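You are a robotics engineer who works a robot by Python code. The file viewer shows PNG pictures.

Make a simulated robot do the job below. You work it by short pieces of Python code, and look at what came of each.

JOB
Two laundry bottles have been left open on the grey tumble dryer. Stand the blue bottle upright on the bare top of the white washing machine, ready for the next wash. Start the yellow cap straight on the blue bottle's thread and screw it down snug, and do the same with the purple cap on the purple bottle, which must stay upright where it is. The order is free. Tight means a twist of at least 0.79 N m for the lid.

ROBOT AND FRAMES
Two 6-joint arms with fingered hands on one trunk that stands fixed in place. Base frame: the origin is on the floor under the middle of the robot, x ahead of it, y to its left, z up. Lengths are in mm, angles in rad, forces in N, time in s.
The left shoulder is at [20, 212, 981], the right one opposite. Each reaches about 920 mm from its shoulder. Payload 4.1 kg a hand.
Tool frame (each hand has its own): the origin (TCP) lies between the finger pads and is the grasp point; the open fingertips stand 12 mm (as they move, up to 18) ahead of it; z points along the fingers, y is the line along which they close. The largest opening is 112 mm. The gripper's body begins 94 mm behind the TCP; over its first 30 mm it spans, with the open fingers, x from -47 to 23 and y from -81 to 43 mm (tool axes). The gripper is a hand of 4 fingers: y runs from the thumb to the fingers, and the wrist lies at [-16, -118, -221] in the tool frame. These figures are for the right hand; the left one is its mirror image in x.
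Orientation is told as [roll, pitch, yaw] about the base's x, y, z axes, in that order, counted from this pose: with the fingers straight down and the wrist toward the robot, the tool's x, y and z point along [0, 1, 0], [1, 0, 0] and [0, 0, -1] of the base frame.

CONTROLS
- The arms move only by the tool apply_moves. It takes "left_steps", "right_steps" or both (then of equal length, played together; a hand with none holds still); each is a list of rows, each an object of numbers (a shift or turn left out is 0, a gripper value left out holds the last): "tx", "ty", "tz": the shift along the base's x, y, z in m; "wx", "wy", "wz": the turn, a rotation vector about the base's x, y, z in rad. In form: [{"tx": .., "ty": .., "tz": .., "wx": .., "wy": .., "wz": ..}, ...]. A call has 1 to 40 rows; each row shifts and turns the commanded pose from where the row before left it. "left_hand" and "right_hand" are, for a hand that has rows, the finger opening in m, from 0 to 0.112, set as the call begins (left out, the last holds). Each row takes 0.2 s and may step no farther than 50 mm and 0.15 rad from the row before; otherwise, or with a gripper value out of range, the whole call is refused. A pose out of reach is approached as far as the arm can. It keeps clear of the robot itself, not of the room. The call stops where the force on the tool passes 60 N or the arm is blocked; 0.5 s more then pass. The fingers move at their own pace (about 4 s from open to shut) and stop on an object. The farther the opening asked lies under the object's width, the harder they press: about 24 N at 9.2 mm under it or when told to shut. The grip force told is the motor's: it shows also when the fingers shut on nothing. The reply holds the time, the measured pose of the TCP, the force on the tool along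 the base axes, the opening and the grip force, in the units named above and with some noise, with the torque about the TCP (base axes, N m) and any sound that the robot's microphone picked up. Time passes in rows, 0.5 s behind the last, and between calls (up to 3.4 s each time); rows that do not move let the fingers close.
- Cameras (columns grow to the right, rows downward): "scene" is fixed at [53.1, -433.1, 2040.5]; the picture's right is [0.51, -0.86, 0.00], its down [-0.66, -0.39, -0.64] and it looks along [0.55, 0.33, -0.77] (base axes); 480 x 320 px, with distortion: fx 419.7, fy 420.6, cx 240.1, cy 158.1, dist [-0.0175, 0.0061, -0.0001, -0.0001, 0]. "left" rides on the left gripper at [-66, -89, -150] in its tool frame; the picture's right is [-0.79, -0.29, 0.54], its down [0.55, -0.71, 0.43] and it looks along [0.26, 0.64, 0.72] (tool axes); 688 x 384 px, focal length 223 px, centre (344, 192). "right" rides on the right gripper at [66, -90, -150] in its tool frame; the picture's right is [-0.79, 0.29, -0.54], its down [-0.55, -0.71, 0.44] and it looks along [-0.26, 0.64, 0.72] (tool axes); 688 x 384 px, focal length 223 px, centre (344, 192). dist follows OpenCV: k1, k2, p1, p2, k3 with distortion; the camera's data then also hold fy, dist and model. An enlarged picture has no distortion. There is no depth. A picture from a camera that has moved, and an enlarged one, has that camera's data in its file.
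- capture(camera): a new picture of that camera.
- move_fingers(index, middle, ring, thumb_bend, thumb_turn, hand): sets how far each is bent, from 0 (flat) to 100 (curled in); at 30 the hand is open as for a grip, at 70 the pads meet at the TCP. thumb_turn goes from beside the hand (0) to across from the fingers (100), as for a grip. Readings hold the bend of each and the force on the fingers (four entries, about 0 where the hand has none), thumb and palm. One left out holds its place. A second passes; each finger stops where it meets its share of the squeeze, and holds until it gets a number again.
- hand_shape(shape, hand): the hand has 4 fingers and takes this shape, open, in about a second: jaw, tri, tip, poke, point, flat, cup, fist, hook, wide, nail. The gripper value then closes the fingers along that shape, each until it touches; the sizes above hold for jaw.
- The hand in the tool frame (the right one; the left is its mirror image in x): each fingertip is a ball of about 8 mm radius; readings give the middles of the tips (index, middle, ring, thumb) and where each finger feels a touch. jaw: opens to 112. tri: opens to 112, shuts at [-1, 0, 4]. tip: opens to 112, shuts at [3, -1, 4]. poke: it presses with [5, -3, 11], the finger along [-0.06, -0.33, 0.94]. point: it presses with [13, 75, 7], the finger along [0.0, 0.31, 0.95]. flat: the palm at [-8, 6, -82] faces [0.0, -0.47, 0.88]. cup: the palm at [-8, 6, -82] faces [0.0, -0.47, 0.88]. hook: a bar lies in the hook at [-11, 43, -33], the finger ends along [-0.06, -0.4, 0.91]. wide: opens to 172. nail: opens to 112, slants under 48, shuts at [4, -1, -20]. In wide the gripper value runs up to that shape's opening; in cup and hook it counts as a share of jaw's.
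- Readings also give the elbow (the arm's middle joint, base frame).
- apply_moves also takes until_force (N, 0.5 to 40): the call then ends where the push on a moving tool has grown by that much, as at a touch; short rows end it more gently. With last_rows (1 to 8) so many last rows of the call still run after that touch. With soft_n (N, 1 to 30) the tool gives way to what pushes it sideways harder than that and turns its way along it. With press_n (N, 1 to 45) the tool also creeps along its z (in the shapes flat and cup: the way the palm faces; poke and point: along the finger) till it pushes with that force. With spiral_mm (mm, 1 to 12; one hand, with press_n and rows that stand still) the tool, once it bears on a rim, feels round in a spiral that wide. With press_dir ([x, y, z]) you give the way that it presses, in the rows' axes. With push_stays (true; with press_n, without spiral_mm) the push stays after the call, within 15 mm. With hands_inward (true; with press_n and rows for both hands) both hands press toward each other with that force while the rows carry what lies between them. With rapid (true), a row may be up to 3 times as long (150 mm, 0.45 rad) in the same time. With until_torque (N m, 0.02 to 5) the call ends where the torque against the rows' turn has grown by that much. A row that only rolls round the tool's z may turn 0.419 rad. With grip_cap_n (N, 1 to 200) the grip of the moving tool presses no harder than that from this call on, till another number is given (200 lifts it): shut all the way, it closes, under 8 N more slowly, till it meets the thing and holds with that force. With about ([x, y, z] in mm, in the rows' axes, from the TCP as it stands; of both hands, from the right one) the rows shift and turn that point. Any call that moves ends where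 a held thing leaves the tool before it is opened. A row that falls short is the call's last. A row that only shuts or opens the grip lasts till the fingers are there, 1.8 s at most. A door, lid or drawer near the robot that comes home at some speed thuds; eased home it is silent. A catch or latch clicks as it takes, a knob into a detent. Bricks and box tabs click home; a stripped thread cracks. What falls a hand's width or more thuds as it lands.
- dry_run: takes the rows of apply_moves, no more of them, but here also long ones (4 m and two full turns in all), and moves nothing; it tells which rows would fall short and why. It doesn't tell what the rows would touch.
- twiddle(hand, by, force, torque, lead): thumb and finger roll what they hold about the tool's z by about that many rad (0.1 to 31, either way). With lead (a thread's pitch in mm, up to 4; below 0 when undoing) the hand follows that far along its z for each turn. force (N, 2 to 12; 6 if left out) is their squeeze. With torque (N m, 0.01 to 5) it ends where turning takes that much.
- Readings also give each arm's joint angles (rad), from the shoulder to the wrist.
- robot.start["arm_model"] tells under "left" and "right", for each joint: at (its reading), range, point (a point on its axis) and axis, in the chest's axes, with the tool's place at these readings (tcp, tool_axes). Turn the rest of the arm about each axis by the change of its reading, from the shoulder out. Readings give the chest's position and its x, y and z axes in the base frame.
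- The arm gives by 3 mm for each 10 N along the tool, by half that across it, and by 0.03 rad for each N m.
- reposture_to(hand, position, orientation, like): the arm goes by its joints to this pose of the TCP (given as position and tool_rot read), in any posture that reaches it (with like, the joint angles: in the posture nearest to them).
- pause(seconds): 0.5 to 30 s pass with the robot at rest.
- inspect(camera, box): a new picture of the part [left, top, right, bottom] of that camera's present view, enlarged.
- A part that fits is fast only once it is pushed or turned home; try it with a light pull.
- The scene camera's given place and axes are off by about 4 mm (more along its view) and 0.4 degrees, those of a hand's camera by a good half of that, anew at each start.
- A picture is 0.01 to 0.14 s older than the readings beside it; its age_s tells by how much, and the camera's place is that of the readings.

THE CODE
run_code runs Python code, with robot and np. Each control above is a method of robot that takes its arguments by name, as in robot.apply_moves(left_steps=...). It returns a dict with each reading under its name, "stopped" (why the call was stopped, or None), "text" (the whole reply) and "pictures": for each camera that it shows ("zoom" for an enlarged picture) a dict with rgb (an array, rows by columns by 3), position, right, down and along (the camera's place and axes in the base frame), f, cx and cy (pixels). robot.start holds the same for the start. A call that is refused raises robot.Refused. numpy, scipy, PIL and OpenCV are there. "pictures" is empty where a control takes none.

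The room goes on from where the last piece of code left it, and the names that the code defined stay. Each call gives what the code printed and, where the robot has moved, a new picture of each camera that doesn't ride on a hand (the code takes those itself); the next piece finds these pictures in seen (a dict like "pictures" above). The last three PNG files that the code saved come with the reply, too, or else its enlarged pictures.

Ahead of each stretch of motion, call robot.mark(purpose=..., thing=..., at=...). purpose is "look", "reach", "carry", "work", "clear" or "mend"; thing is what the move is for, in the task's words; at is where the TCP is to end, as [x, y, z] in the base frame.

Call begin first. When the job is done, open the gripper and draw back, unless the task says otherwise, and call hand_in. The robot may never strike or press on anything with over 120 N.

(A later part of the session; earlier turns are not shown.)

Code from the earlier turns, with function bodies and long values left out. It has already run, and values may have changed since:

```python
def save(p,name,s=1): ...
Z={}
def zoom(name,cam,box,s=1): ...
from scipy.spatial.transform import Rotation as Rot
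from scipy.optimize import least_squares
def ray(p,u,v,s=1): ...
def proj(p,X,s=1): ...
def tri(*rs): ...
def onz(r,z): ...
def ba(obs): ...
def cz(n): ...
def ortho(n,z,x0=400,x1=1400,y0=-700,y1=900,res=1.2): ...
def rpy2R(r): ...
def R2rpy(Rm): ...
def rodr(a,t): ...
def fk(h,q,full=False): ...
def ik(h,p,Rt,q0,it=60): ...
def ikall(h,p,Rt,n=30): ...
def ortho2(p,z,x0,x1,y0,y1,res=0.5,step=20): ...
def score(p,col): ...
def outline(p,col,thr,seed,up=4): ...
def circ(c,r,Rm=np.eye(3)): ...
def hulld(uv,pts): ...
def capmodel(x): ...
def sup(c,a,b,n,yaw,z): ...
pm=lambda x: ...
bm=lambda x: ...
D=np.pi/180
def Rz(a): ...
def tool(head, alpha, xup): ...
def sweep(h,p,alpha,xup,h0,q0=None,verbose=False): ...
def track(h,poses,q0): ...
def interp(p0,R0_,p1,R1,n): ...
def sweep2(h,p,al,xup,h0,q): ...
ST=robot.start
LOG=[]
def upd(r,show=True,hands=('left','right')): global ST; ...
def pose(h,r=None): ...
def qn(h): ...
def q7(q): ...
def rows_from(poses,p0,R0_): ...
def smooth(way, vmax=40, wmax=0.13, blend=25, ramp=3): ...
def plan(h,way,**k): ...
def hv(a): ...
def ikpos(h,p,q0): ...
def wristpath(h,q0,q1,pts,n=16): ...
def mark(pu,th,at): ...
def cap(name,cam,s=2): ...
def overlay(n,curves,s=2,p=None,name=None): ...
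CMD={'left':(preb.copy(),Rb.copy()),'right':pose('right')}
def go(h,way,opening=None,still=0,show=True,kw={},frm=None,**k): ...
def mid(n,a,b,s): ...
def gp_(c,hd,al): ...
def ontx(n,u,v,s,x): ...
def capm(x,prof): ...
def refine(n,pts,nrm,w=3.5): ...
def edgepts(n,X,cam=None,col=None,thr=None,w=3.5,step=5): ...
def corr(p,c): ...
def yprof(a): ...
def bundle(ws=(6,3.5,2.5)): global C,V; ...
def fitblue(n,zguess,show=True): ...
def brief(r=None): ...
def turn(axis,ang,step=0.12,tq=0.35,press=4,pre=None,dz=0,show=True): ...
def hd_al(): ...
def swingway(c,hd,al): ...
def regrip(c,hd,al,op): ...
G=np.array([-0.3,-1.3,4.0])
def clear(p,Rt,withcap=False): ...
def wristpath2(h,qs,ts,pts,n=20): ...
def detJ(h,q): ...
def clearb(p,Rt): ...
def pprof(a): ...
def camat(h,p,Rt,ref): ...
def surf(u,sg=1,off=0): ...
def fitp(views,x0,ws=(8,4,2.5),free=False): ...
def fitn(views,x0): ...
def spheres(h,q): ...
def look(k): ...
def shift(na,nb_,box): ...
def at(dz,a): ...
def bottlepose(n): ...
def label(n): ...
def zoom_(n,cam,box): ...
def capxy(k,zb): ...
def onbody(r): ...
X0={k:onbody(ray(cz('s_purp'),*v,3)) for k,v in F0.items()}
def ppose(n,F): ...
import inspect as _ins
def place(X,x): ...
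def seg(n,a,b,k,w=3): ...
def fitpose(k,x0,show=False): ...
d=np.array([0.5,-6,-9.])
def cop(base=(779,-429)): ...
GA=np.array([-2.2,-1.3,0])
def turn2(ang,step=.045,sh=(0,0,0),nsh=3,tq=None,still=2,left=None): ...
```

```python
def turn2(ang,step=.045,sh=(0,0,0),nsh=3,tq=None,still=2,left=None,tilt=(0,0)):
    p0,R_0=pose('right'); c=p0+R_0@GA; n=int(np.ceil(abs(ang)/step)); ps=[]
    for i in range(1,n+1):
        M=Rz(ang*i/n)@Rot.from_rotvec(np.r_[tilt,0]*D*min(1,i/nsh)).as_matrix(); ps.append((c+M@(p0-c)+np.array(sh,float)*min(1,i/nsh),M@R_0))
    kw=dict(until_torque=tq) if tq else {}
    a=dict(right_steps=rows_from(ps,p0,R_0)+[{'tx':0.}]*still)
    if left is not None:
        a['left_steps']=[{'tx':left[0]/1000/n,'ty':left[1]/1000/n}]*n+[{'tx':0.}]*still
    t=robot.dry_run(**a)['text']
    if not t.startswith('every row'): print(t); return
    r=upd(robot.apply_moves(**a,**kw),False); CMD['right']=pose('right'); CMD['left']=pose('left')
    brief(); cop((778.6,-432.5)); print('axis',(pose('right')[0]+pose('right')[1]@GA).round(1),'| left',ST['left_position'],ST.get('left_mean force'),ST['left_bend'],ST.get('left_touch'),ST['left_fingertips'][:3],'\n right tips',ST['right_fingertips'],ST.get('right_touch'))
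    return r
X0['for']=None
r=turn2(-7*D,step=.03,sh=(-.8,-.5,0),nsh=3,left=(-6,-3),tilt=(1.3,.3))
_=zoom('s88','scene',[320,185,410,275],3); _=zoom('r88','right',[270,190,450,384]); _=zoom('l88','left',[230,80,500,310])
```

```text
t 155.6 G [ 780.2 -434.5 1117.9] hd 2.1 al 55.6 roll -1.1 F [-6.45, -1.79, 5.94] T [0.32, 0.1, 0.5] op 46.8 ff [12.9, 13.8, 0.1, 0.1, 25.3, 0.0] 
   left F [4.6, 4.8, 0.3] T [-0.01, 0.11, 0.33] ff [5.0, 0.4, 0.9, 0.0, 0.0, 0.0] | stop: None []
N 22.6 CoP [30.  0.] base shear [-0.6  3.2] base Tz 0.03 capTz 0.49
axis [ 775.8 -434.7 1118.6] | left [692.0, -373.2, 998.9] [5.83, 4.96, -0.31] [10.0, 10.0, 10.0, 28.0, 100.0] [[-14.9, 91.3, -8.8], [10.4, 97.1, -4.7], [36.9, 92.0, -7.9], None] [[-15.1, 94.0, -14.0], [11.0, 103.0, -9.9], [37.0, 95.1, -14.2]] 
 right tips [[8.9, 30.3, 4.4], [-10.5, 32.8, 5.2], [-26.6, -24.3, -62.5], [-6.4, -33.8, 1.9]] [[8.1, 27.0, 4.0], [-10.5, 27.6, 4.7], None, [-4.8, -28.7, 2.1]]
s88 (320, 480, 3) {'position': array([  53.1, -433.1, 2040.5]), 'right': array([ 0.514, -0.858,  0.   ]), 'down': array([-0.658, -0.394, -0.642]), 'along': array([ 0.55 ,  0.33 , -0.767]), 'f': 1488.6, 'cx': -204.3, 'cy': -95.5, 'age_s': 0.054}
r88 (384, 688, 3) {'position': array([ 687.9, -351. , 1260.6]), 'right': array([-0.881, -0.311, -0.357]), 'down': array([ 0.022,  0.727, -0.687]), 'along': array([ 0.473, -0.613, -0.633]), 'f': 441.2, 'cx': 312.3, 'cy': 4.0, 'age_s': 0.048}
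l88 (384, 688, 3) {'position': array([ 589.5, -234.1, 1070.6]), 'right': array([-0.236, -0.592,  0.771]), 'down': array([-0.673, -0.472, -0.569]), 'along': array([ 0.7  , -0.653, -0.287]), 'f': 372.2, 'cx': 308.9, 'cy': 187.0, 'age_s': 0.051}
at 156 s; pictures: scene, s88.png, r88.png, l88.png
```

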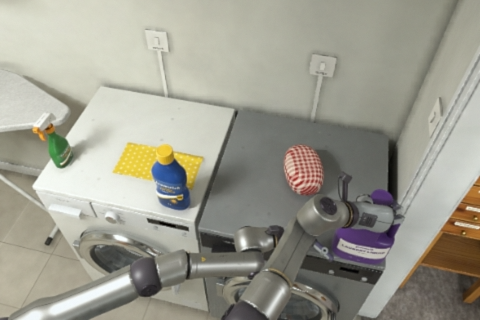

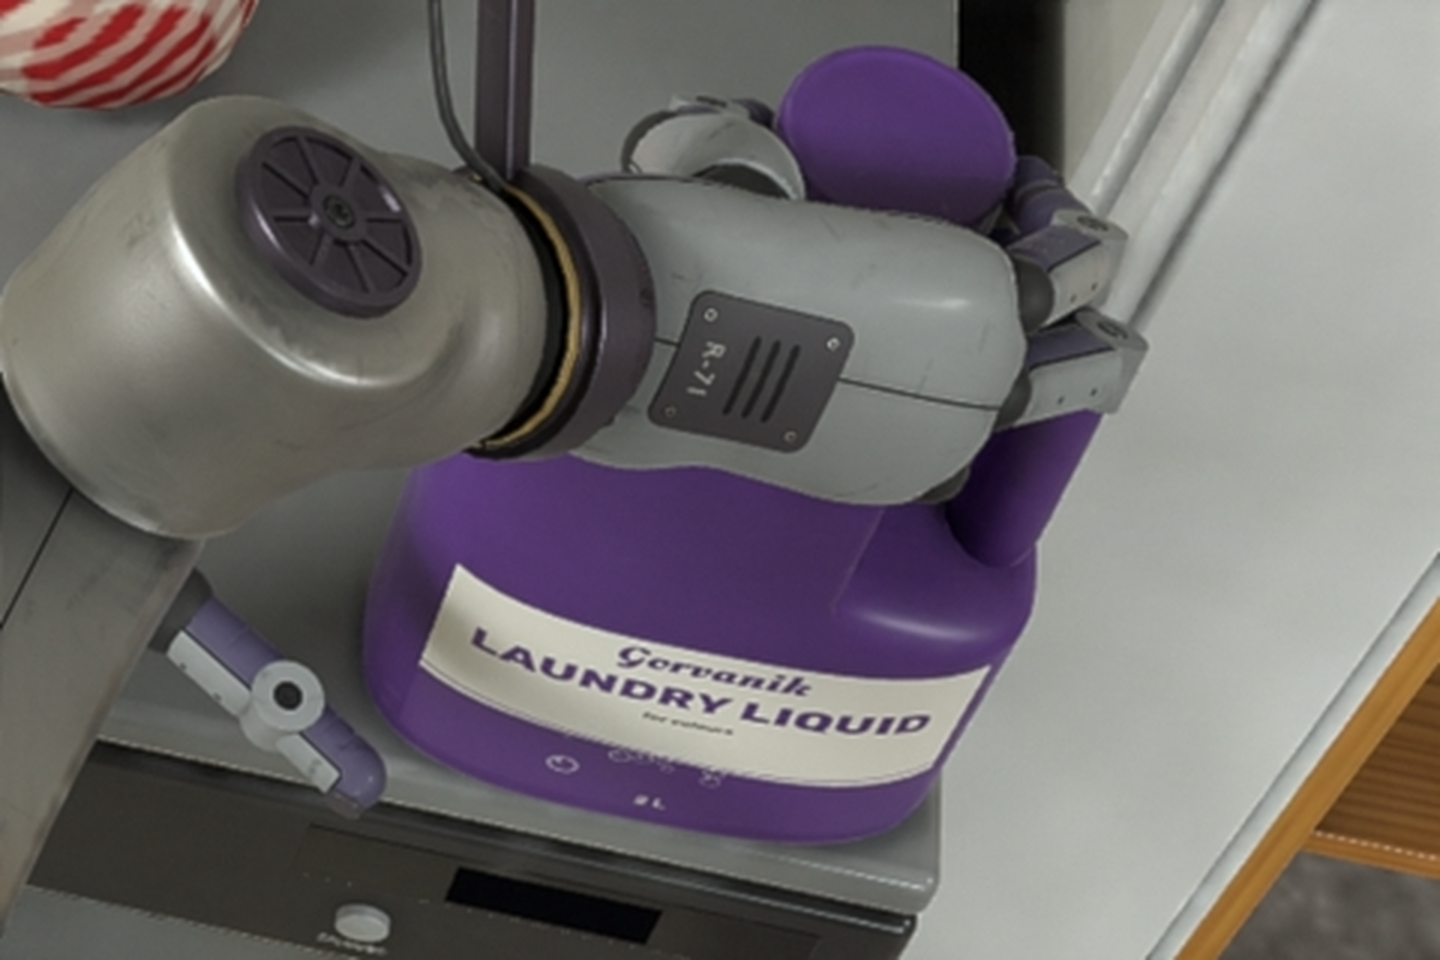

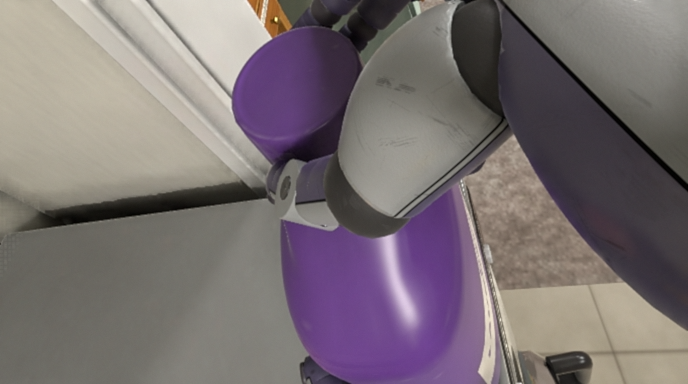

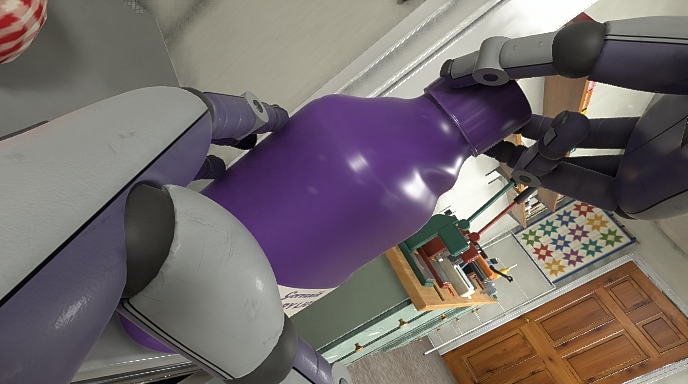

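```python
xx=ppose('s88',{'rec':(562,764),'2L':(649,802),'D':(915,724),'lb':(419,664),'L':(473,645)})
p0,R_0=pose('right'); c=p0+R_0@GA; n=8; ps=[]; ang=30*D
w=np.array([.6,1,1.2,1.2,1.2,1.2,1,.6]); s=np.cumsum(w)/w.sum()
for i in range(n):
    M=Rz(ang*s[i]); ps.append((c+M@(p0-c)+np.array([4.6*s[i],5*s[i],6*min(1,(i+1)/3)]),M@R_0))
dl=np.array([-3.3,3,12]); wl=np.array([0,0,.6,1,1.2,1.2,1,.6]); wl/=wl.sum()
a=dict(right_steps=rows_from(ps,p0,R_0),left_steps=[dict(tx=dl[0]*k/1000,ty=dl[1]*k/1000,tz=dl[2]*k/1000) for k in wl])
t=robot.dry_run(**a)['text']; print(t)
if t.startswith('every row'):
    mark('mend','purple bottle',ps[-1][0])
    r=upd(robot.apply_moves(**a),False); CMD['right']=pose('right'); CMD['left']=pose('left')
    brief(); cop((783,-428)); print('axis',(pose('right')[0]+pose('right')[1]@GA).round(1),'| left',ST['left_position'],ST['left_bend'],ST.get('left_touch'))
    XP=fitpose(89,[783,-428,1116.5,-45*D,0,0],True)
```

```text
s88 base centre [ 776.  -435.5] turned -15.0 res 3.0
every row is in reach
left fingertips at the last pose, as now bent (base frame): [[777.0, -353.0, 1026.0], [786.0, -355.0, 1000.0], [778.0, -351.0, 974.0], [621.0, -380.0, 1004.0]]
right fingertips at the last pose, as now bent (base frame): [[811.0, -450.0, 1118.0], [802.0, -457.0, 1102.0], [717.0, -442.0, 1129.0], [768.0, -400.0, 1109.0]]
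t 157.7 G [ 788.3 -428.7 1117.2] hd 31.1 al 55.0 roll -0.7 F [1.2, -3.2, -3.1] T [0.07, 0.09, -0.03] op 46.6 ff [12.2, 13.7, 0.1, 0.1, 22.4, 0.1] 
   left F [2.1, 2.1, -0.4] T [0.01, 0.08, 0.14] ff [0.4, 1.8, 0.1, 0.1, 0.0, 0.0] | stop: None []
N 13.5 CoP [-59.  45.] base shear [ 3.3 -1.1] base Tz -0.22 capTz -0.04
axis [ 784.5 -430.9 1117.9] | left [685.6, -372.3, 1007.9] [11.0, 12.0, 12.0, 28.0, 100.0] [[-15.5, 89.5, -6.4], [10.8, 93.6, -1.4], None, None]
cap [ 785.5 -430.5 1115.6] yaw,tilts [-47.8    0.36   0.79] base [[ 781.8 -428.8  847.6]] res 0.38 [33, 2, 25]
at 158 s; pictures: scene, l89o.png, r89o.png, s89o.png
```

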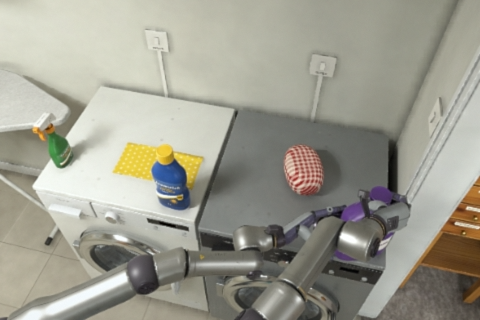

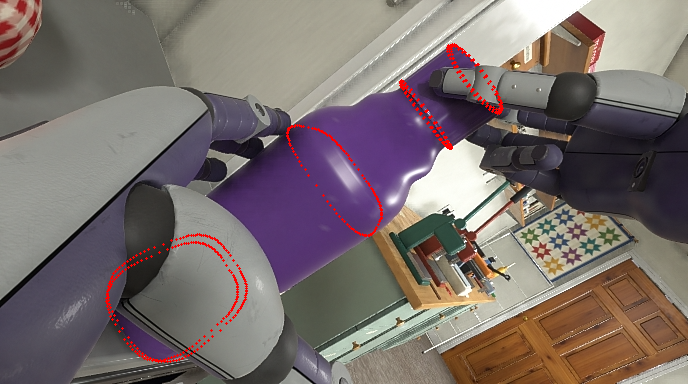

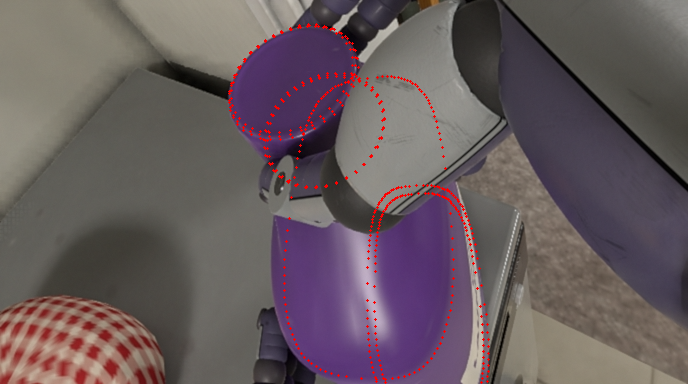

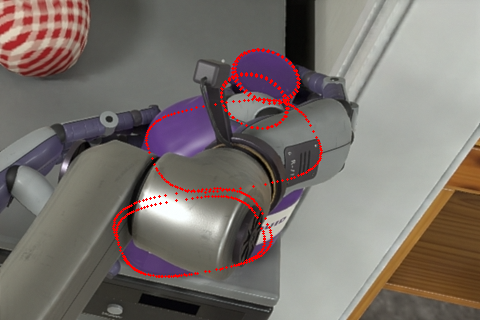

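```python
mark('work','purple cap',pose('right')[0])
go('right',[],opening=63,still=1,show=False); CMD['right']=pose('right'); brief(); print(ST['right_fingertips'],ST['left_position'],ST.get('left_touch'),ST['left_fingertips'])
XP=fitpose(90,XP,True)
```

```text
t 160.8 G [ 788.5 -428.6 1116.9] hd 31.2 al 54.8 roll -0.7 F [0.16, -0.7, -1.95] T [0.05, -0.02, 0.03] op 63.4 ff [0.0, 0.0, 0.1, 0.0, 0.0, 0.0] 
   left F [-0.2, 1.3, 0.6] T [-0.01, -0.05, 0.17] ff [1.7, 0.0, 0.0, 0.0, 0.0, 0.0] | stop: None []
[[10.2, 38.7, 3.7], [-10.6, 39.9, 4.1], [-26.8, -21.3, -45.9], [-0.6, -39.6, 3.2]] [684.8, -373.6, 1009.6] [[-14.8, 83.4, -3.0], None, None, None] [[-13.7, 87.0, -8.6], [11.7, 98.8, -6.8], [36.3, 92.5, -12.7], [5.6, -64.0, 2.3]]
cap [ 782.8 -433.2 1116.3] yaw,tilts [-43.58   0.2    0.74] base [[ 779.4 -432.3  848.3]] res 0.47 [56, 2, 28]
at 161 s; pictures: scene, l90o.png, r90o.png, s90o.png
```

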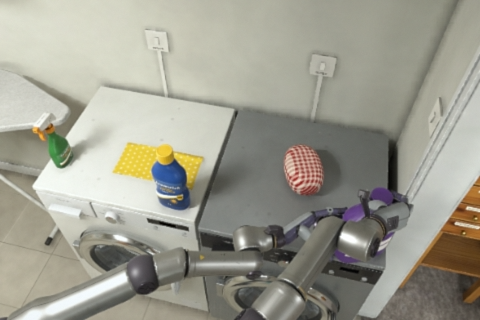

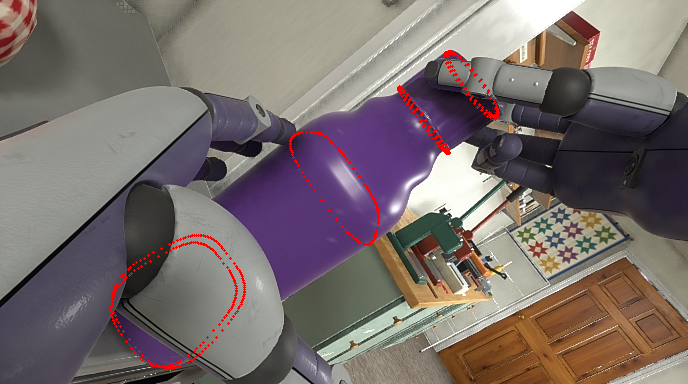

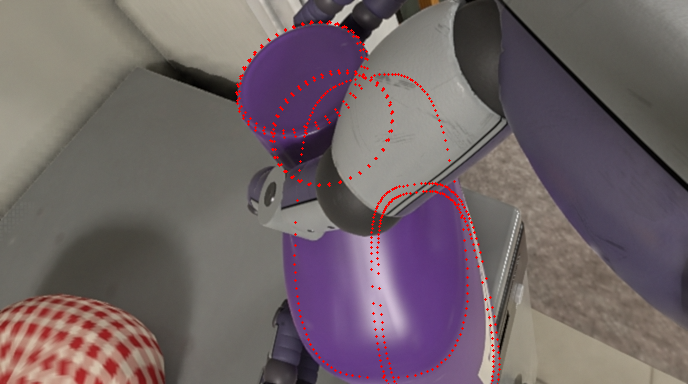

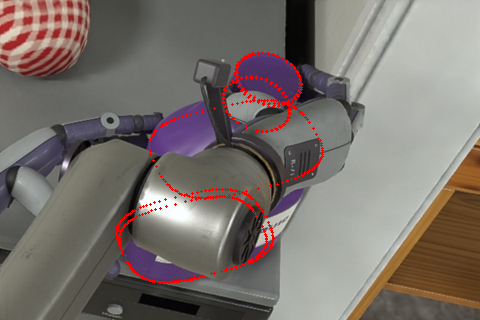

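```python
AXP=np.array([782.3,-433.4]); hd=38
c=np.r_[AXP-4.4*np.array([np.cos(hd*D),np.sin(hd*D)]),1120]
tgt=gp_(c,hd,55); mark('work','purple cap',tgt[0])
r=go('right',[tgt],wmax=.07,ramp=1,show=False); brief()
p,Rt=pose('right'); d=np.r_[AXP,p[2]]-p; print('cap in hand h,y',d@np.r_[np.cos(hd*D),np.sin(hd*D),0],d@Rt[:,1])
XP=fitpose(91,XP,False); print(ST['left_fingertips'])
```

```text
t 161.8 G [ 779.9 -433.9 1115.1] hd 38.0 al 54.9 roll -0.2 F [0.2, 0.1, 0.1] T [0.03, -0.01, -0.04] op 63.4 ff [0.0, 0.1, 0.0, 0.1, 0.1, 0.0] 
   left F [0.4, -0.4, 0.5] T [0.02, 0.02, -0.02] ff [0.1, 0.1, 0.1, 0.0, 0.1, 0.0] | stop: None []
cap in hand h,y 5.245292030534147 -0.2188387795320865
cap [ 782.7 -433.8 1115.9] yaw,tilts [-41.27   0.69   0.65] base [[ 779.6 -430.5  847.9]] res 0.5 [57, 3, 11]
[[-14.5, 91.1, -11.9], [11.7, 98.8, -6.8], [36.3, 92.5, -12.7], [5.6, -64.0, 2.3]]
at 162 s; pictures: scene, 414_zoom.png, 415_zoom.png, 416_zoom.png
```

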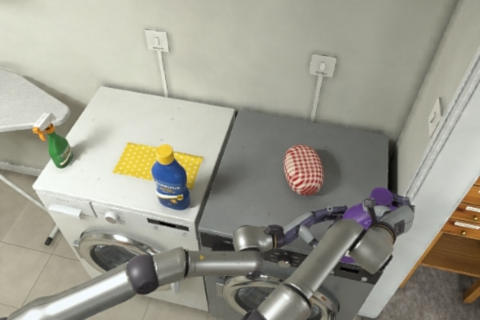

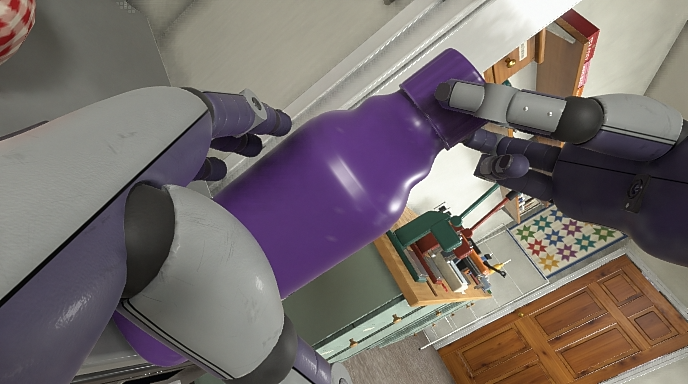

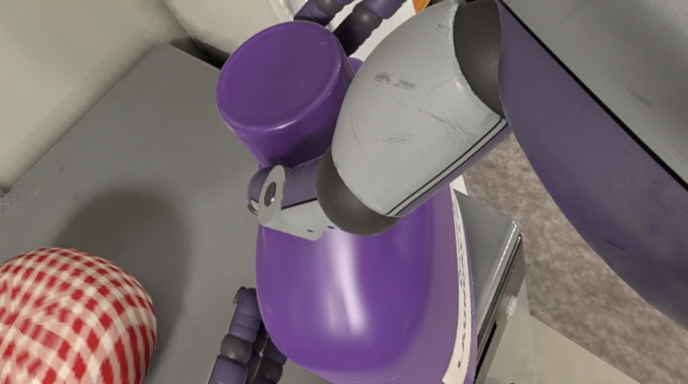

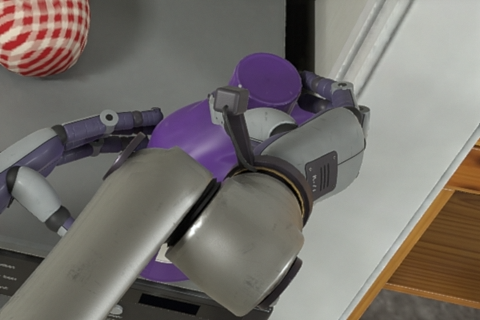

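```python
a=dict(right_steps=[dict(tx=-.0018,ty=-.0016,tz=.0055),{'tx':0.},{'tx':0.},{'tx':0.}],left_steps=[dict(tx=-.0009,ty=-.001)]*2+[{'tx':0.}]*2,right_hand=0)
r=upd(robot.apply_moves(**a),False); CMD['right']=pose('right'); CMD['left']=pose('left'); brief()
def capinhand():
    t=np.array(ST['right_fingertips'])[[0,1,3]]; p,Rt=pose('right'); w=(t@Rt.T)[:,:2]
    s=least_squares(lambda x:np.r_[np.linalg.norm(w-x[:2],axis=1)-x[2],.3*(x[2]-33.6)],[0,0,33.6]); hdv=np.r_[-Rt[1,1],Rt[0,1]]
    print('by tips: h',(s.x[:2]@hdv).round(1),'r',s.x[2].round(1),'axis',(p[:2]+s.x[:2]).round(1),'tips h',(w@hdv).round(1),'tips z',(p[2]+(t@Rt.T)[:,2]).round(1))
capinhand(); print(ST['right_fingertips'],ST.get('right_touch'),ST['left_position'])
XP=fitpose(92,XP,True)
```

```text
t 163.1 G [ 778.3 -434.6 1117.7] hd 38.0 al 54.9 roll -0.1 F [-0.61, -0.51, 0.09] T [0.06, 0.05, 0.05] op 48.9 ff [12.2, 9.8, 0.0, 0.0, 22.0, 0.0] 
   left F [-1.1, -0.1, -0.3] T [-0.02, 0.0, 0.0] ff [0.0, 0.0, 0.0, 0.0, 0.0, 0.0] | stop: None []
by tips: h 7.7 r 33.5 axis [ 783. -433.] tips h [ 8.3 -3.   2.3] tips z [1125.5 1109.3 1118.3]
[[9.1, 33.8, 3.7], [-10.6, 32.1, 3.8], [-27.3, -23.4, -53.5], [-0.3, -32.7, 3.0]] [[9.9, 28.6, 4.9], [-10.1, 27.6, 6.0], None, [0.3, -28.4, 4.3]] [683.5, -374.6, 1010.6]
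cap [ 782.8 -433.3 1116.6] yaw,tilts [-43.41   0.47   0.82] base [[ 778.9 -431.1  848.6]] res 0.39 [54, 3, 10]
at 163 s; pictures: scene, l92o.png, r92o.png, s92o.png
```

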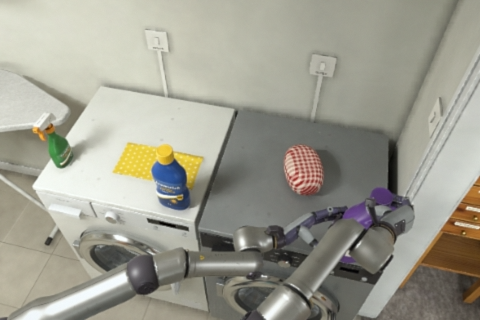

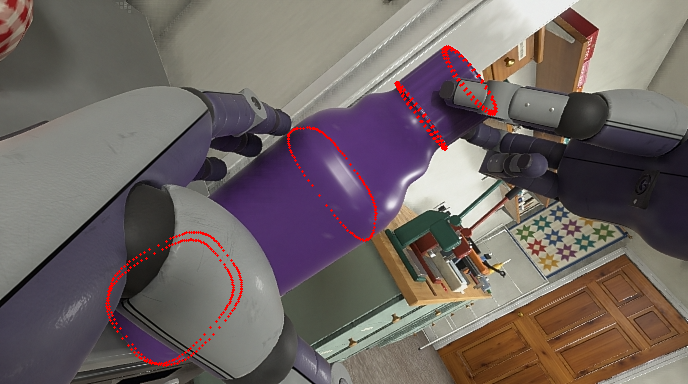

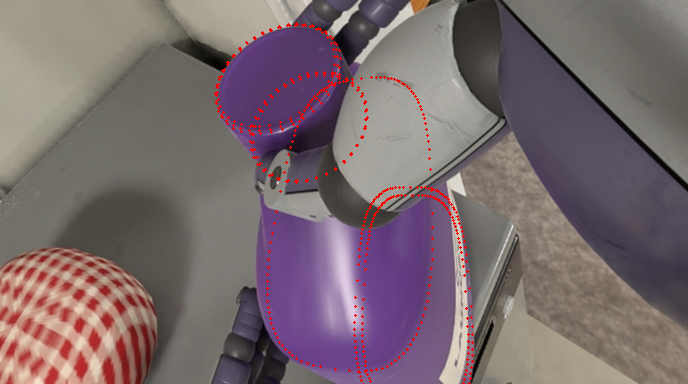

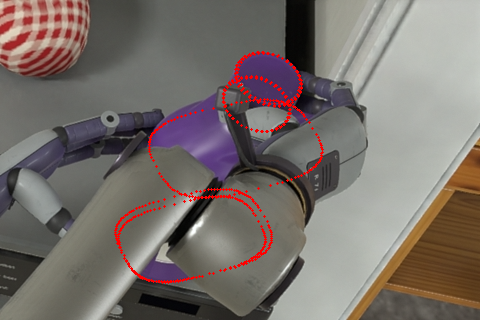

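```python
GA=np.array([1.5,0.2,7.5])
r=turn2(-16*D,step=.04,sh=(2,3,-8),nsh=5,left=(-2.5,-1.5))
capinhand()
XP=fitpose(93,XP+[0,0,0,-9*D,0,0],True)
```

```text
t 165.4 G [ 776.5 -429.4 1120.3] hd 22.8 al 55.3 roll -0.1 F [-4.92, -2.83, 9.5] T [0.08, 0.06, 0.57] op 48.6 ff [12.1, 10.9, 0.0, 0.1, 24.6, 0.0] 
   left F [4.0, 3.5, -0.9] T [0.02, 0.02, 0.36] ff [0.1, 5.7, 0.3, 0.0, 0.0, 0.0] | stop: None []
N 25.4 CoP [22.  5.] base shear [-0.2  1.3] base Tz 0.27 capTz 0.58
axis [ 780.6 -429.3 1119.8] | left [681.5, -374.8, 1012.4] [4.73, 4.15, -1.14] [9.0, 11.0, 12.0, 28.0, 100.0] [None, [11.2, 96.5, -2.4], [37.1, 89.5, -7.4], None] [[-16.7, 94.7, -15.3], [11.4, 99.4, -7.0], [36.3, 92.5, -12.7]] 
 right tips [[9.7, 34.9, 5.4], [-11.5, 33.8, 4.2], [-27.5, -23.8, -62.9], [-2.2, -31.7, 2.0]] [[8.5, 30.0, 3.5], [-10.0, 29.4, 6.2], None, [-2.2, -27.2, 3.1]]
by tips: h 6.2 r 33.7 axis [ 780.4 -430.7] tips h [10.  -3.1  0.4] tips z [1127.7 1110.9 1119.9]
cap [ 780.  -432.4 1117.2] yaw,tilts [-52.97   0.27   0.73] base [[ 776.6 -431.1  849.3]] res 0.41 [47, 0, 33]
at 165 s; pictures: scene, l93o.png, r93o.png, s93o.png
```

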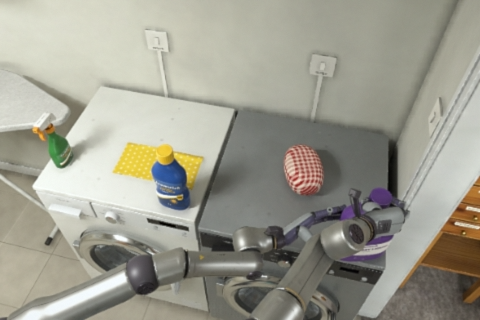

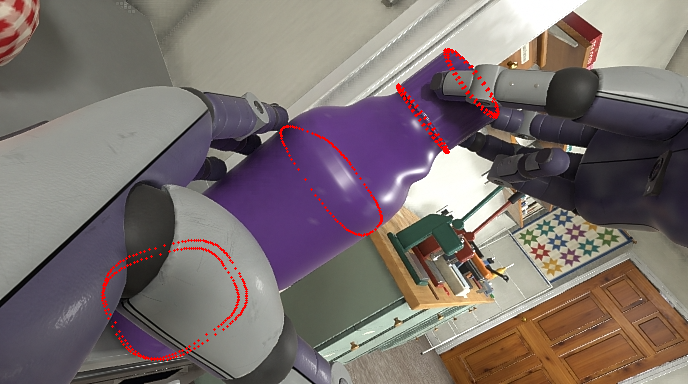

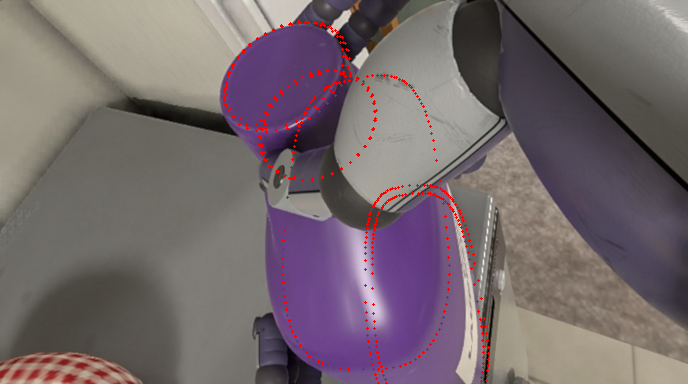

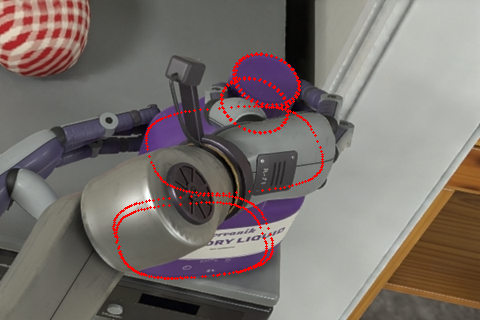

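```python
zoom_('s93b','scene',[320,185,410,275])
r=turn2(-11*D,step=.04,sh=(1,.5,0),nsh=5,left=(-2,-.5))
capinhand()
save(Z['s93b'],'s93b.png',3); _=zoom('s94','scene',[320,185,410,275],3); _=zoom('l94','left',[230,80,500,310])
```

```text
t 167.0 G [ 775.4 -429.  1118.6] hd 12.2 al 55.4 roll -0.3 F [-8.87, -2.7, 9.7] T [0.06, 0.09, 0.85] op 49.3 ff [12.5, 12.2, 0.1, 0.0, 26.4, 0.0] 
   left F [10.0, 5.3, -1.2] T [0.01, -0.02, 0.37] ff [2.9, 7.0, 0.0, 0.1, 0.0, 0.0] | stop: None []
N 26.5 CoP [29. -4.] base shear [0.6 2.9] base Tz 0.14 capTz 0.86
axis [ 779.5 -429.6 1118.1] | left [681.4, -372.4, 1011.6] [9.51, 5.59, -0.18] [12.0, 11.0, 12.0, 28.0, 100.0] [[-15.2, 89.6, -7.2], [11.6, 96.6, -2.6], None, None] [[-14.7, 91.4, -13.2], [11.4, 99.4, -7.0], [36.9, 93.3, -14.4]] 
 right tips [[9.0, 33.2, 5.2], [-11.5, 33.8, 4.2], [-27.5, -23.8, -62.9], [-2.4, -32.6, 2.0]] [[9.3, 30.1, 3.9], [-10.3, 28.8, 5.8], None, [-3.9, -25.7, 3.9]]
by tips: h 1.8 r 33.4 axis [ 774.5 -431.2] tips h [ 9.4 -3.1  0.3] tips z [1125.4 1109.1 1118.2]
s94 (320, 480, 3) {'position': array([  53.1, -433.1, 2040.5]), 'right': array([ 0.514, -0.858,  0.   ]), 'down': array([-0.658, -0.394, -0.642]), 'along': array([ 0.55 ,  0.33 , -0.767]), 'f': 1488.6, 'cx': -204.3, 'cy': -95.5, 'age_s': 0.026}
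l94 (384, 688, 3) {'position': array([ 579.9, -233.5, 1081.8]), 'right': array([-0.238, -0.59 ,  0.772]), 'down': array([-0.671, -0.475, -0.57 ]), 'along': array([ 0.703, -0.653, -0.283]), 'f': 372.2, 'cx': 308.9, 'cy': 187.0, 'age_s': 0.023}
at 167 s; pictures: scene, s93b.png, s94.png, l94.png
```

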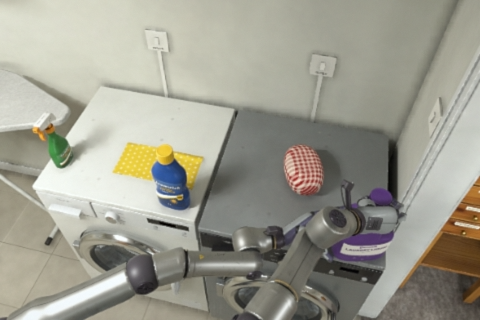

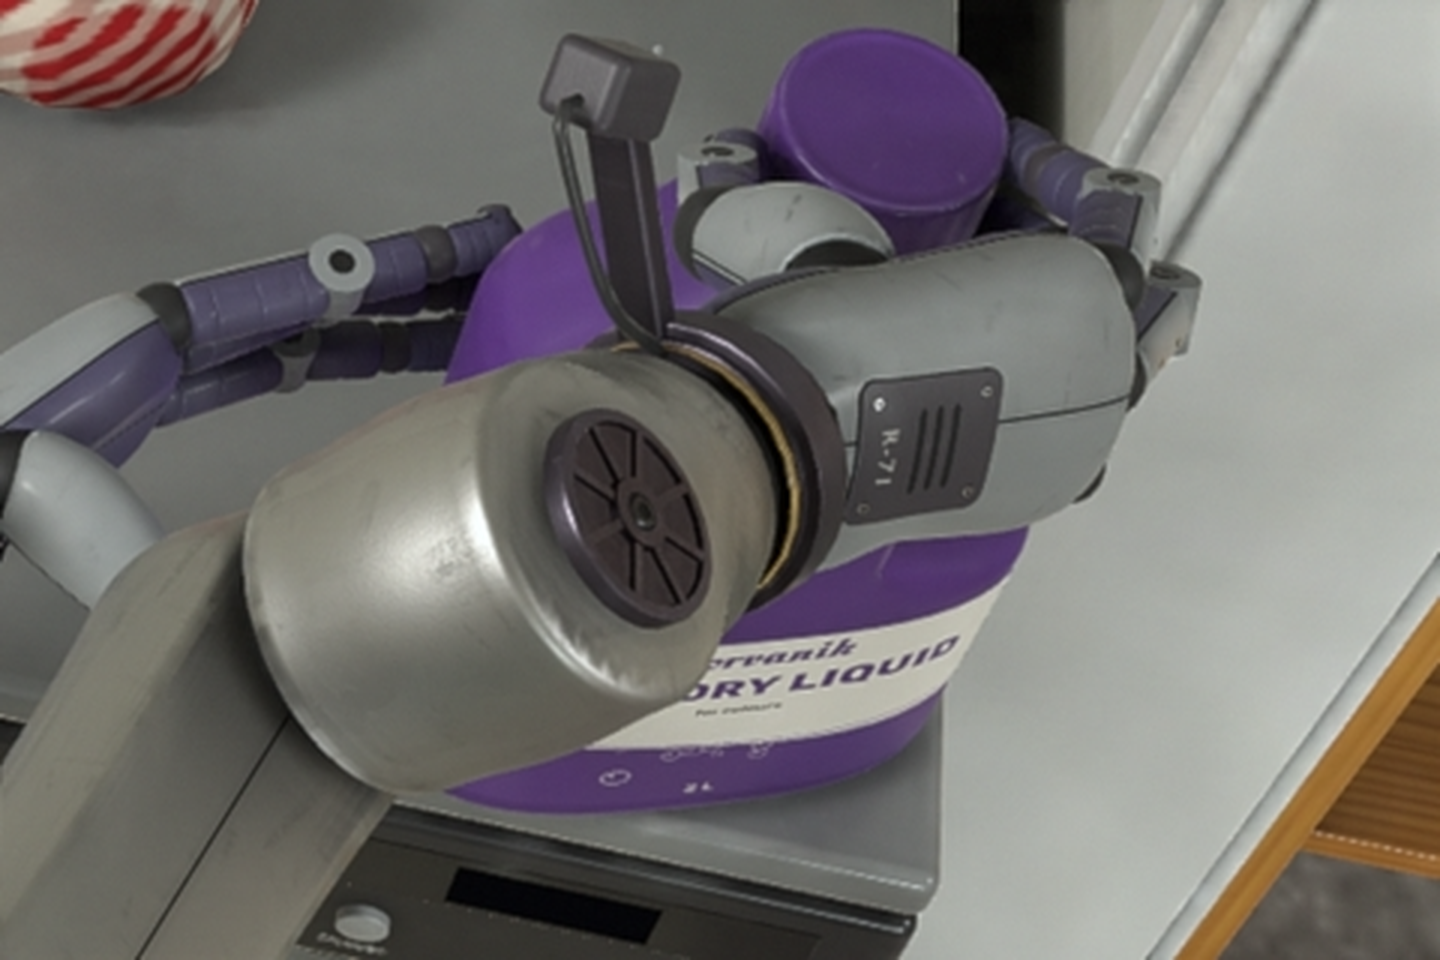

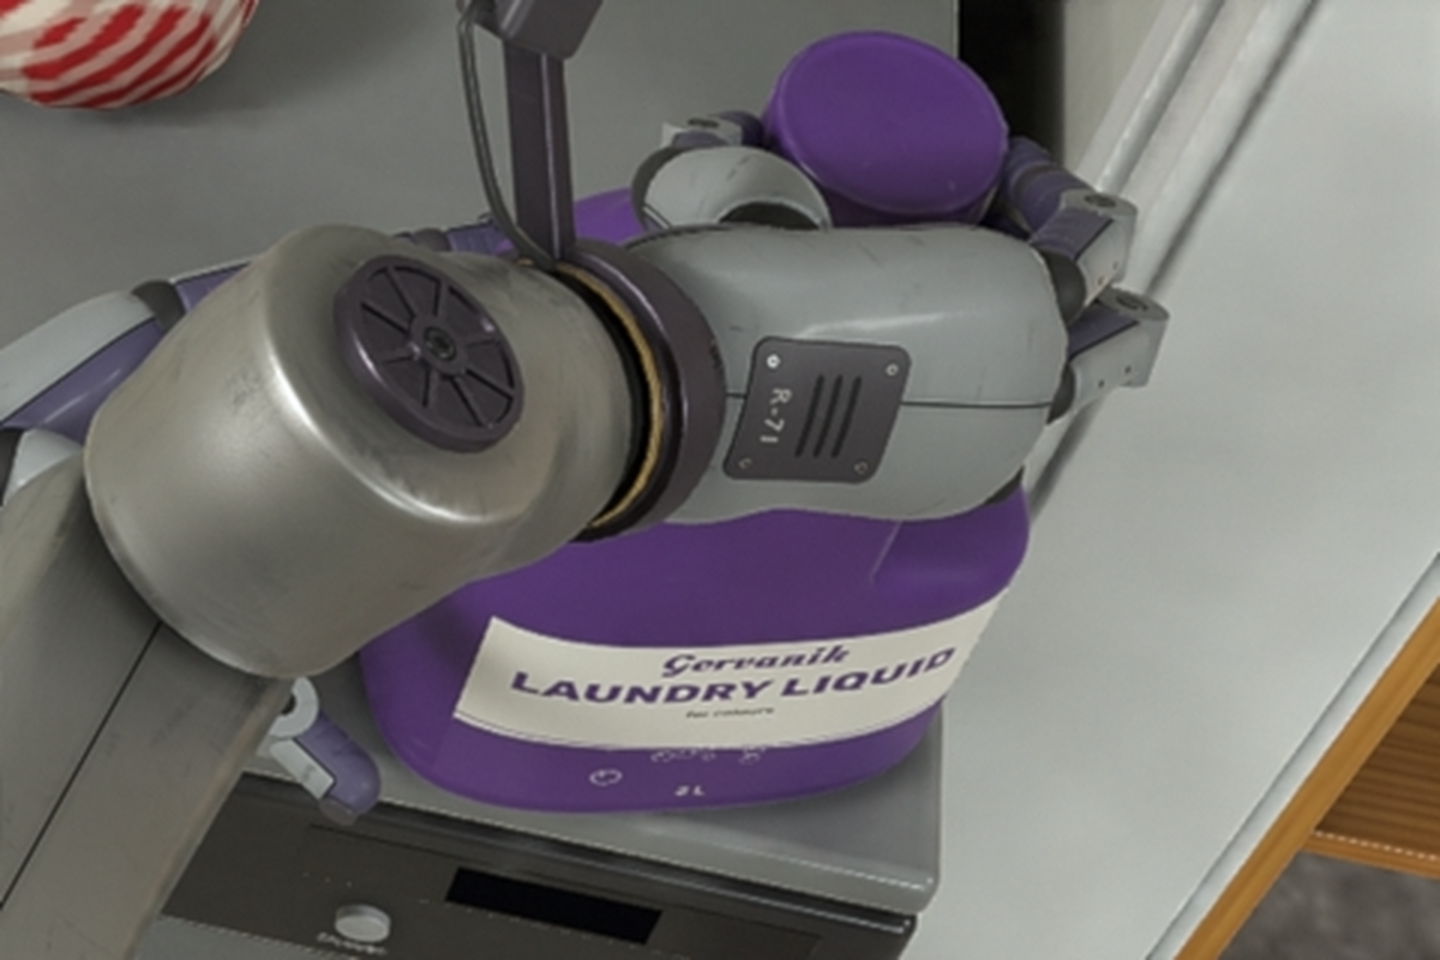

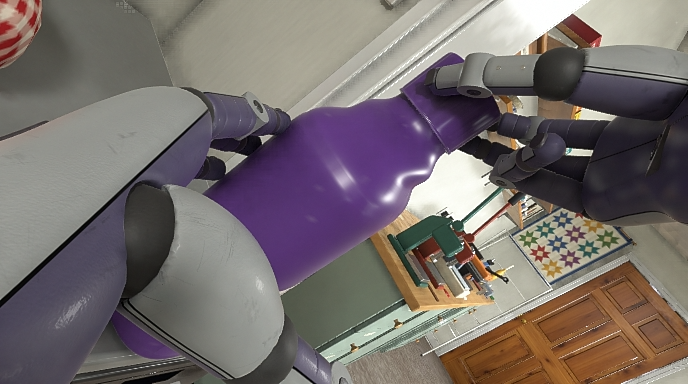

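```python
xx=ppose('s94',{'rec':(605,777),'2L':(689,791),'D':(940,660),'lb':(454,716),'L':(513,689)})
r=turn2(-4*D,step=.035,sh=(.3,0,1),nsh=2,left=(-.5,0))
_=zoom('s95','scene',[320,185,410,275],3); _=zoom('l95','left',[360,80,490,200],2)
```

```text
s94 base centre [ 779.5 -432.5] turned 1.4 res 3.4
t 168.3 G [ 775.9 -428.8 1118.5] hd 8.6 al 55.2 roll -0.1 F [-9.71, -2.14, 7.72] T [-0.05, 0.09, 0.94] op 49.3 ff [12.4, 12.2, 0.1, 0.0, 26.9, 0.0] 
   left F [10.7, 5.0, 0.1] T [0.01, -0.02, 0.38] ff [3.2, 7.3, 0.0, 0.0, 0.1, 0.1] | stop: None []
N 24.8 CoP [ 38. -13.] base shear [0.  3.3] base Tz 0.23 capTz 0.95
axis [ 780.  -429.7 1118. ] | left [681.7, -372.1, 1011.7] [9.74, 5.45, 0.08] [12.0, 11.0, 10.0, 28.0, 100.0] [[-15.5, 88.8, -6.6], [11.2, 96.2, -2.6], None, None] [[-14.7, 91.4, -13.2], [11.4, 99.4, -7.0], [37.0, 95.7, -15.0]] 
 right tips [[9.0, 33.2, 5.2], [-11.5, 33.8, 4.2], [-27.5, -23.8, -62.9], [-1.7, -31.6, 2.4]] [[9.4, 29.8, 4.1], [-10.1, 29.5, 6.0], None, [-1.9, -26.8, 3.4]]
s95 (320, 480, 3) {'position': array([  53.1, -433.1, 2040.5]), 'right': array([ 0.514, -0.858,  0.   ]), 'down': array([-0.658, -0.394, -0.642]), 'along': array([ 0.55 ,  0.33 , -0.767]), 'f': 1488.6, 'cx': -204.3, 'cy': -95.5, 'age_s': 0.04}
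l95 (384, 688, 3) {'position': array([ 580.1, -233.3, 1082. ]), 'right': array([-0.237, -0.59 ,  0.772]), 'down': array([-0.67 , -0.476, -0.57 ]), 'along': array([ 0.704, -0.652, -0.283]), 'f': 713.3, 'cx': 84.8, 'cy': 358.4, 'age_s': 0.037}
at 168 s; pictures: scene, s95.png, l95.png
```

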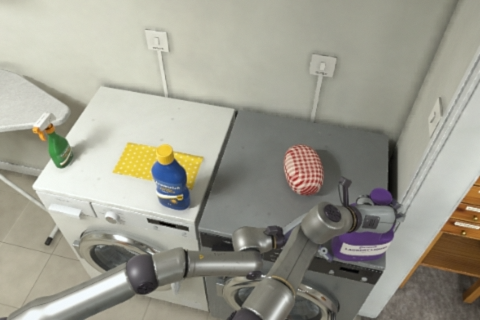

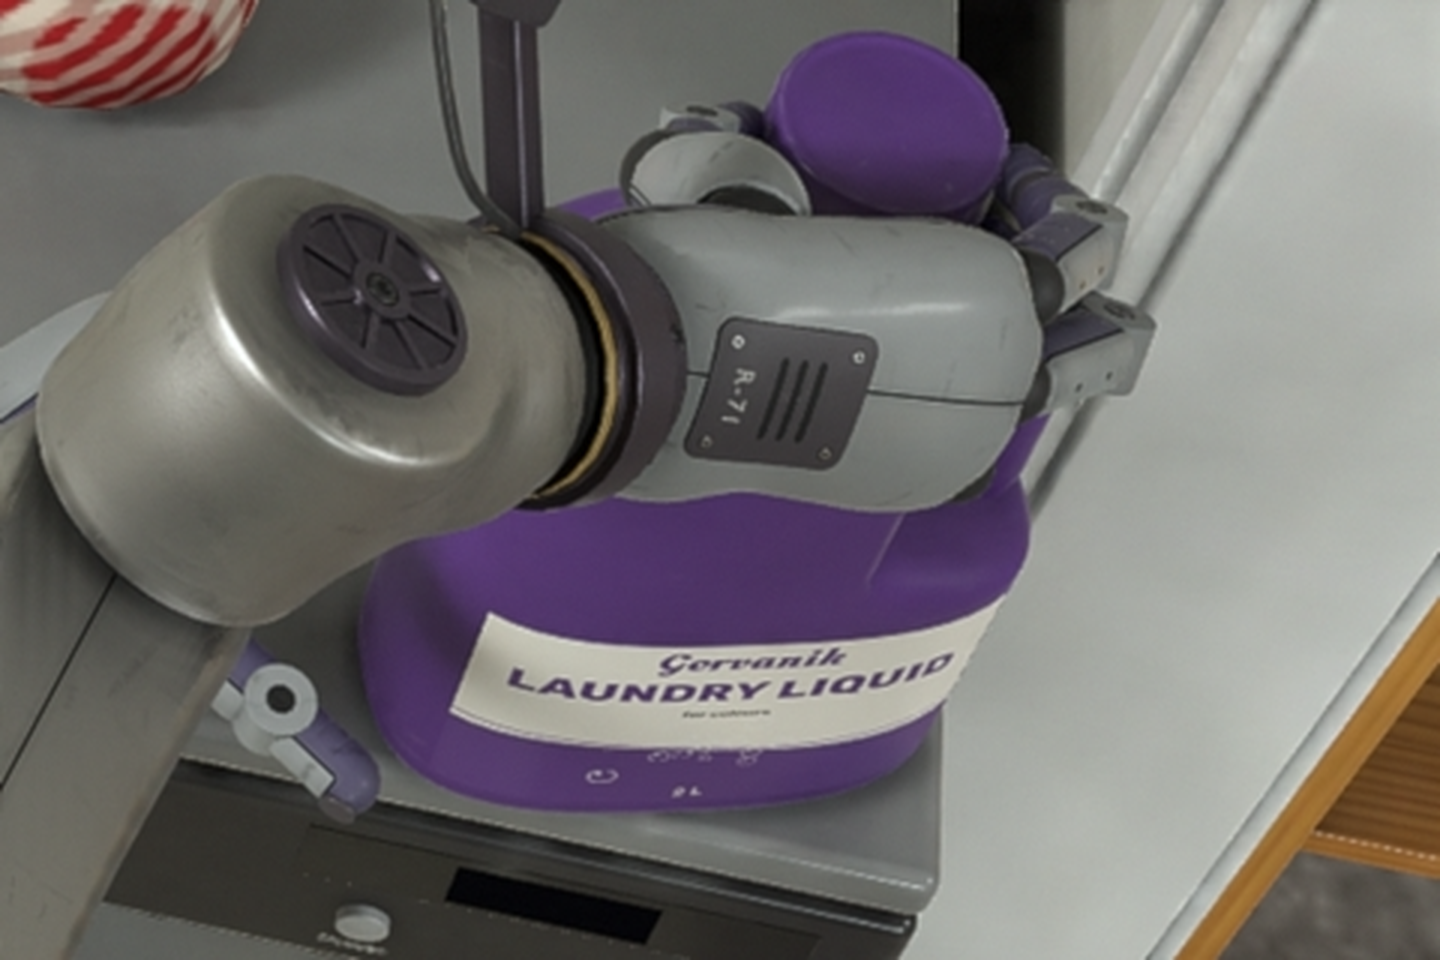

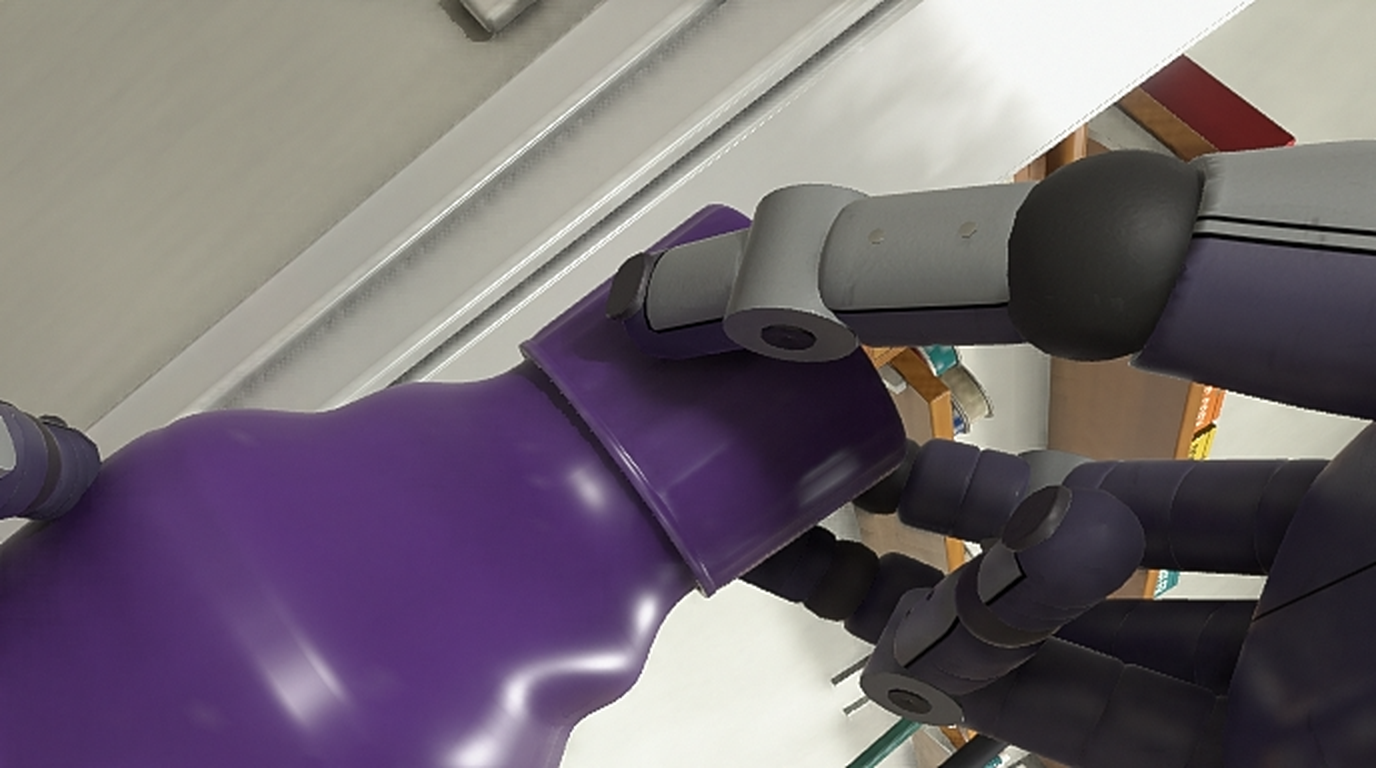

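```python
p0,R_0=pose('right'); c=p0+R_0@GA; s=np.array([.3,.65,1,1]); ps=[]
for k in s:
    M=Rz(4*D*k); ps.append((c+M@(p0-c)+np.array([-3.5,-1.5,5])*k,M@R_0))
dl=np.array([[2.2,1.3],[2.6,1.8],[2.6,3],[2,8]])
a=dict(right_steps=rows_from(ps,p0,R_0),left_steps=[dict(tx=x/1000,ty=y/1000) for x,y in dl])
t=robot.dry_run(**a)['text']; print(t)
if t.startswith('every row'):
    mark('clear','purple bottle',pose('left')[0]+[5,11,0])
    r=upd(robot.apply_moves(**a),False); CMD['right']=pose('right'); CMD['left']=pose('left'); brief(); cop((779,-432.5))
print(ST['left_position'],ST['left_joint angles'],ST['right_joint angles'])
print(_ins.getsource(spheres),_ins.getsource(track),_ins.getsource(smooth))
```

```text
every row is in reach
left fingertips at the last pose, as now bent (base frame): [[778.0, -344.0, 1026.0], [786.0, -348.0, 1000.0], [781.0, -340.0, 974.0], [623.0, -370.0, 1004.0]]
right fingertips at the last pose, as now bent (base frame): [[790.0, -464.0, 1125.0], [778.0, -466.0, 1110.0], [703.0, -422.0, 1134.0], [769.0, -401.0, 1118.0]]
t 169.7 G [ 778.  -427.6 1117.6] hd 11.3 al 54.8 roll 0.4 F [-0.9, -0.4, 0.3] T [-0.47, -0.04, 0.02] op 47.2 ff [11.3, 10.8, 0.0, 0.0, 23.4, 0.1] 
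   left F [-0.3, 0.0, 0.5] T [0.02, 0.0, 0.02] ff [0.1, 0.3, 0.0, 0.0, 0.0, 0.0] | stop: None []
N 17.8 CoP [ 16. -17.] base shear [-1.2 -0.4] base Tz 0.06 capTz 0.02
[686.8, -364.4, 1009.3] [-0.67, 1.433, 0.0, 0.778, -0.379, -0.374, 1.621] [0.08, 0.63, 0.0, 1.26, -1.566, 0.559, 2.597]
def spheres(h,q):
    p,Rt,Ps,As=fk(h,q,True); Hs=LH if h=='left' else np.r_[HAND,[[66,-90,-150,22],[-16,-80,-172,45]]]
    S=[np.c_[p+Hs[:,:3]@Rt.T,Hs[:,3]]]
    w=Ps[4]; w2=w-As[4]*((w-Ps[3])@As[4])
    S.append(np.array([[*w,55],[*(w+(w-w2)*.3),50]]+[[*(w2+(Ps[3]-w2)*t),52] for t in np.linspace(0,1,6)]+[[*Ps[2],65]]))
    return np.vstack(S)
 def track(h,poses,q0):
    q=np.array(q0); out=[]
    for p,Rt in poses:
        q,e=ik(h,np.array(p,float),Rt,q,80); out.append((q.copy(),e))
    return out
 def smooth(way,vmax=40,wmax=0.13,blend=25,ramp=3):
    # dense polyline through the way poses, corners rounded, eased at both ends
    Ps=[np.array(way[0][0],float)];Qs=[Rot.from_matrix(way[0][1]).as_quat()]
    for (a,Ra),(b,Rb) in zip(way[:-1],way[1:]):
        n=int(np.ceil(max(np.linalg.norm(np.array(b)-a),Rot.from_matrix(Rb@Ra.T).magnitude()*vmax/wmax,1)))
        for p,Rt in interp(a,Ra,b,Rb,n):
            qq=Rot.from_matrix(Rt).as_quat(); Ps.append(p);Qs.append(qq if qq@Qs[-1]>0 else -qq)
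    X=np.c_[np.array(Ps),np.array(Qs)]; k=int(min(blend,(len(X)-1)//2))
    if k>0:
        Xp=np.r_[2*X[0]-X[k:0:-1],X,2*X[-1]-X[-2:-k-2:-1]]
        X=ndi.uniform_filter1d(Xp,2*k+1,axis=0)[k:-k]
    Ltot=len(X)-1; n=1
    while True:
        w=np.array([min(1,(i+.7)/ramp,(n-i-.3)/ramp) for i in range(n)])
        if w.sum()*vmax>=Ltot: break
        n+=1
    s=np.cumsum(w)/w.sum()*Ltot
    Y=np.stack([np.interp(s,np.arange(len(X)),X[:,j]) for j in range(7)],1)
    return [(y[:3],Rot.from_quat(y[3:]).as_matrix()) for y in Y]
at 170 s; pictures: scene
```

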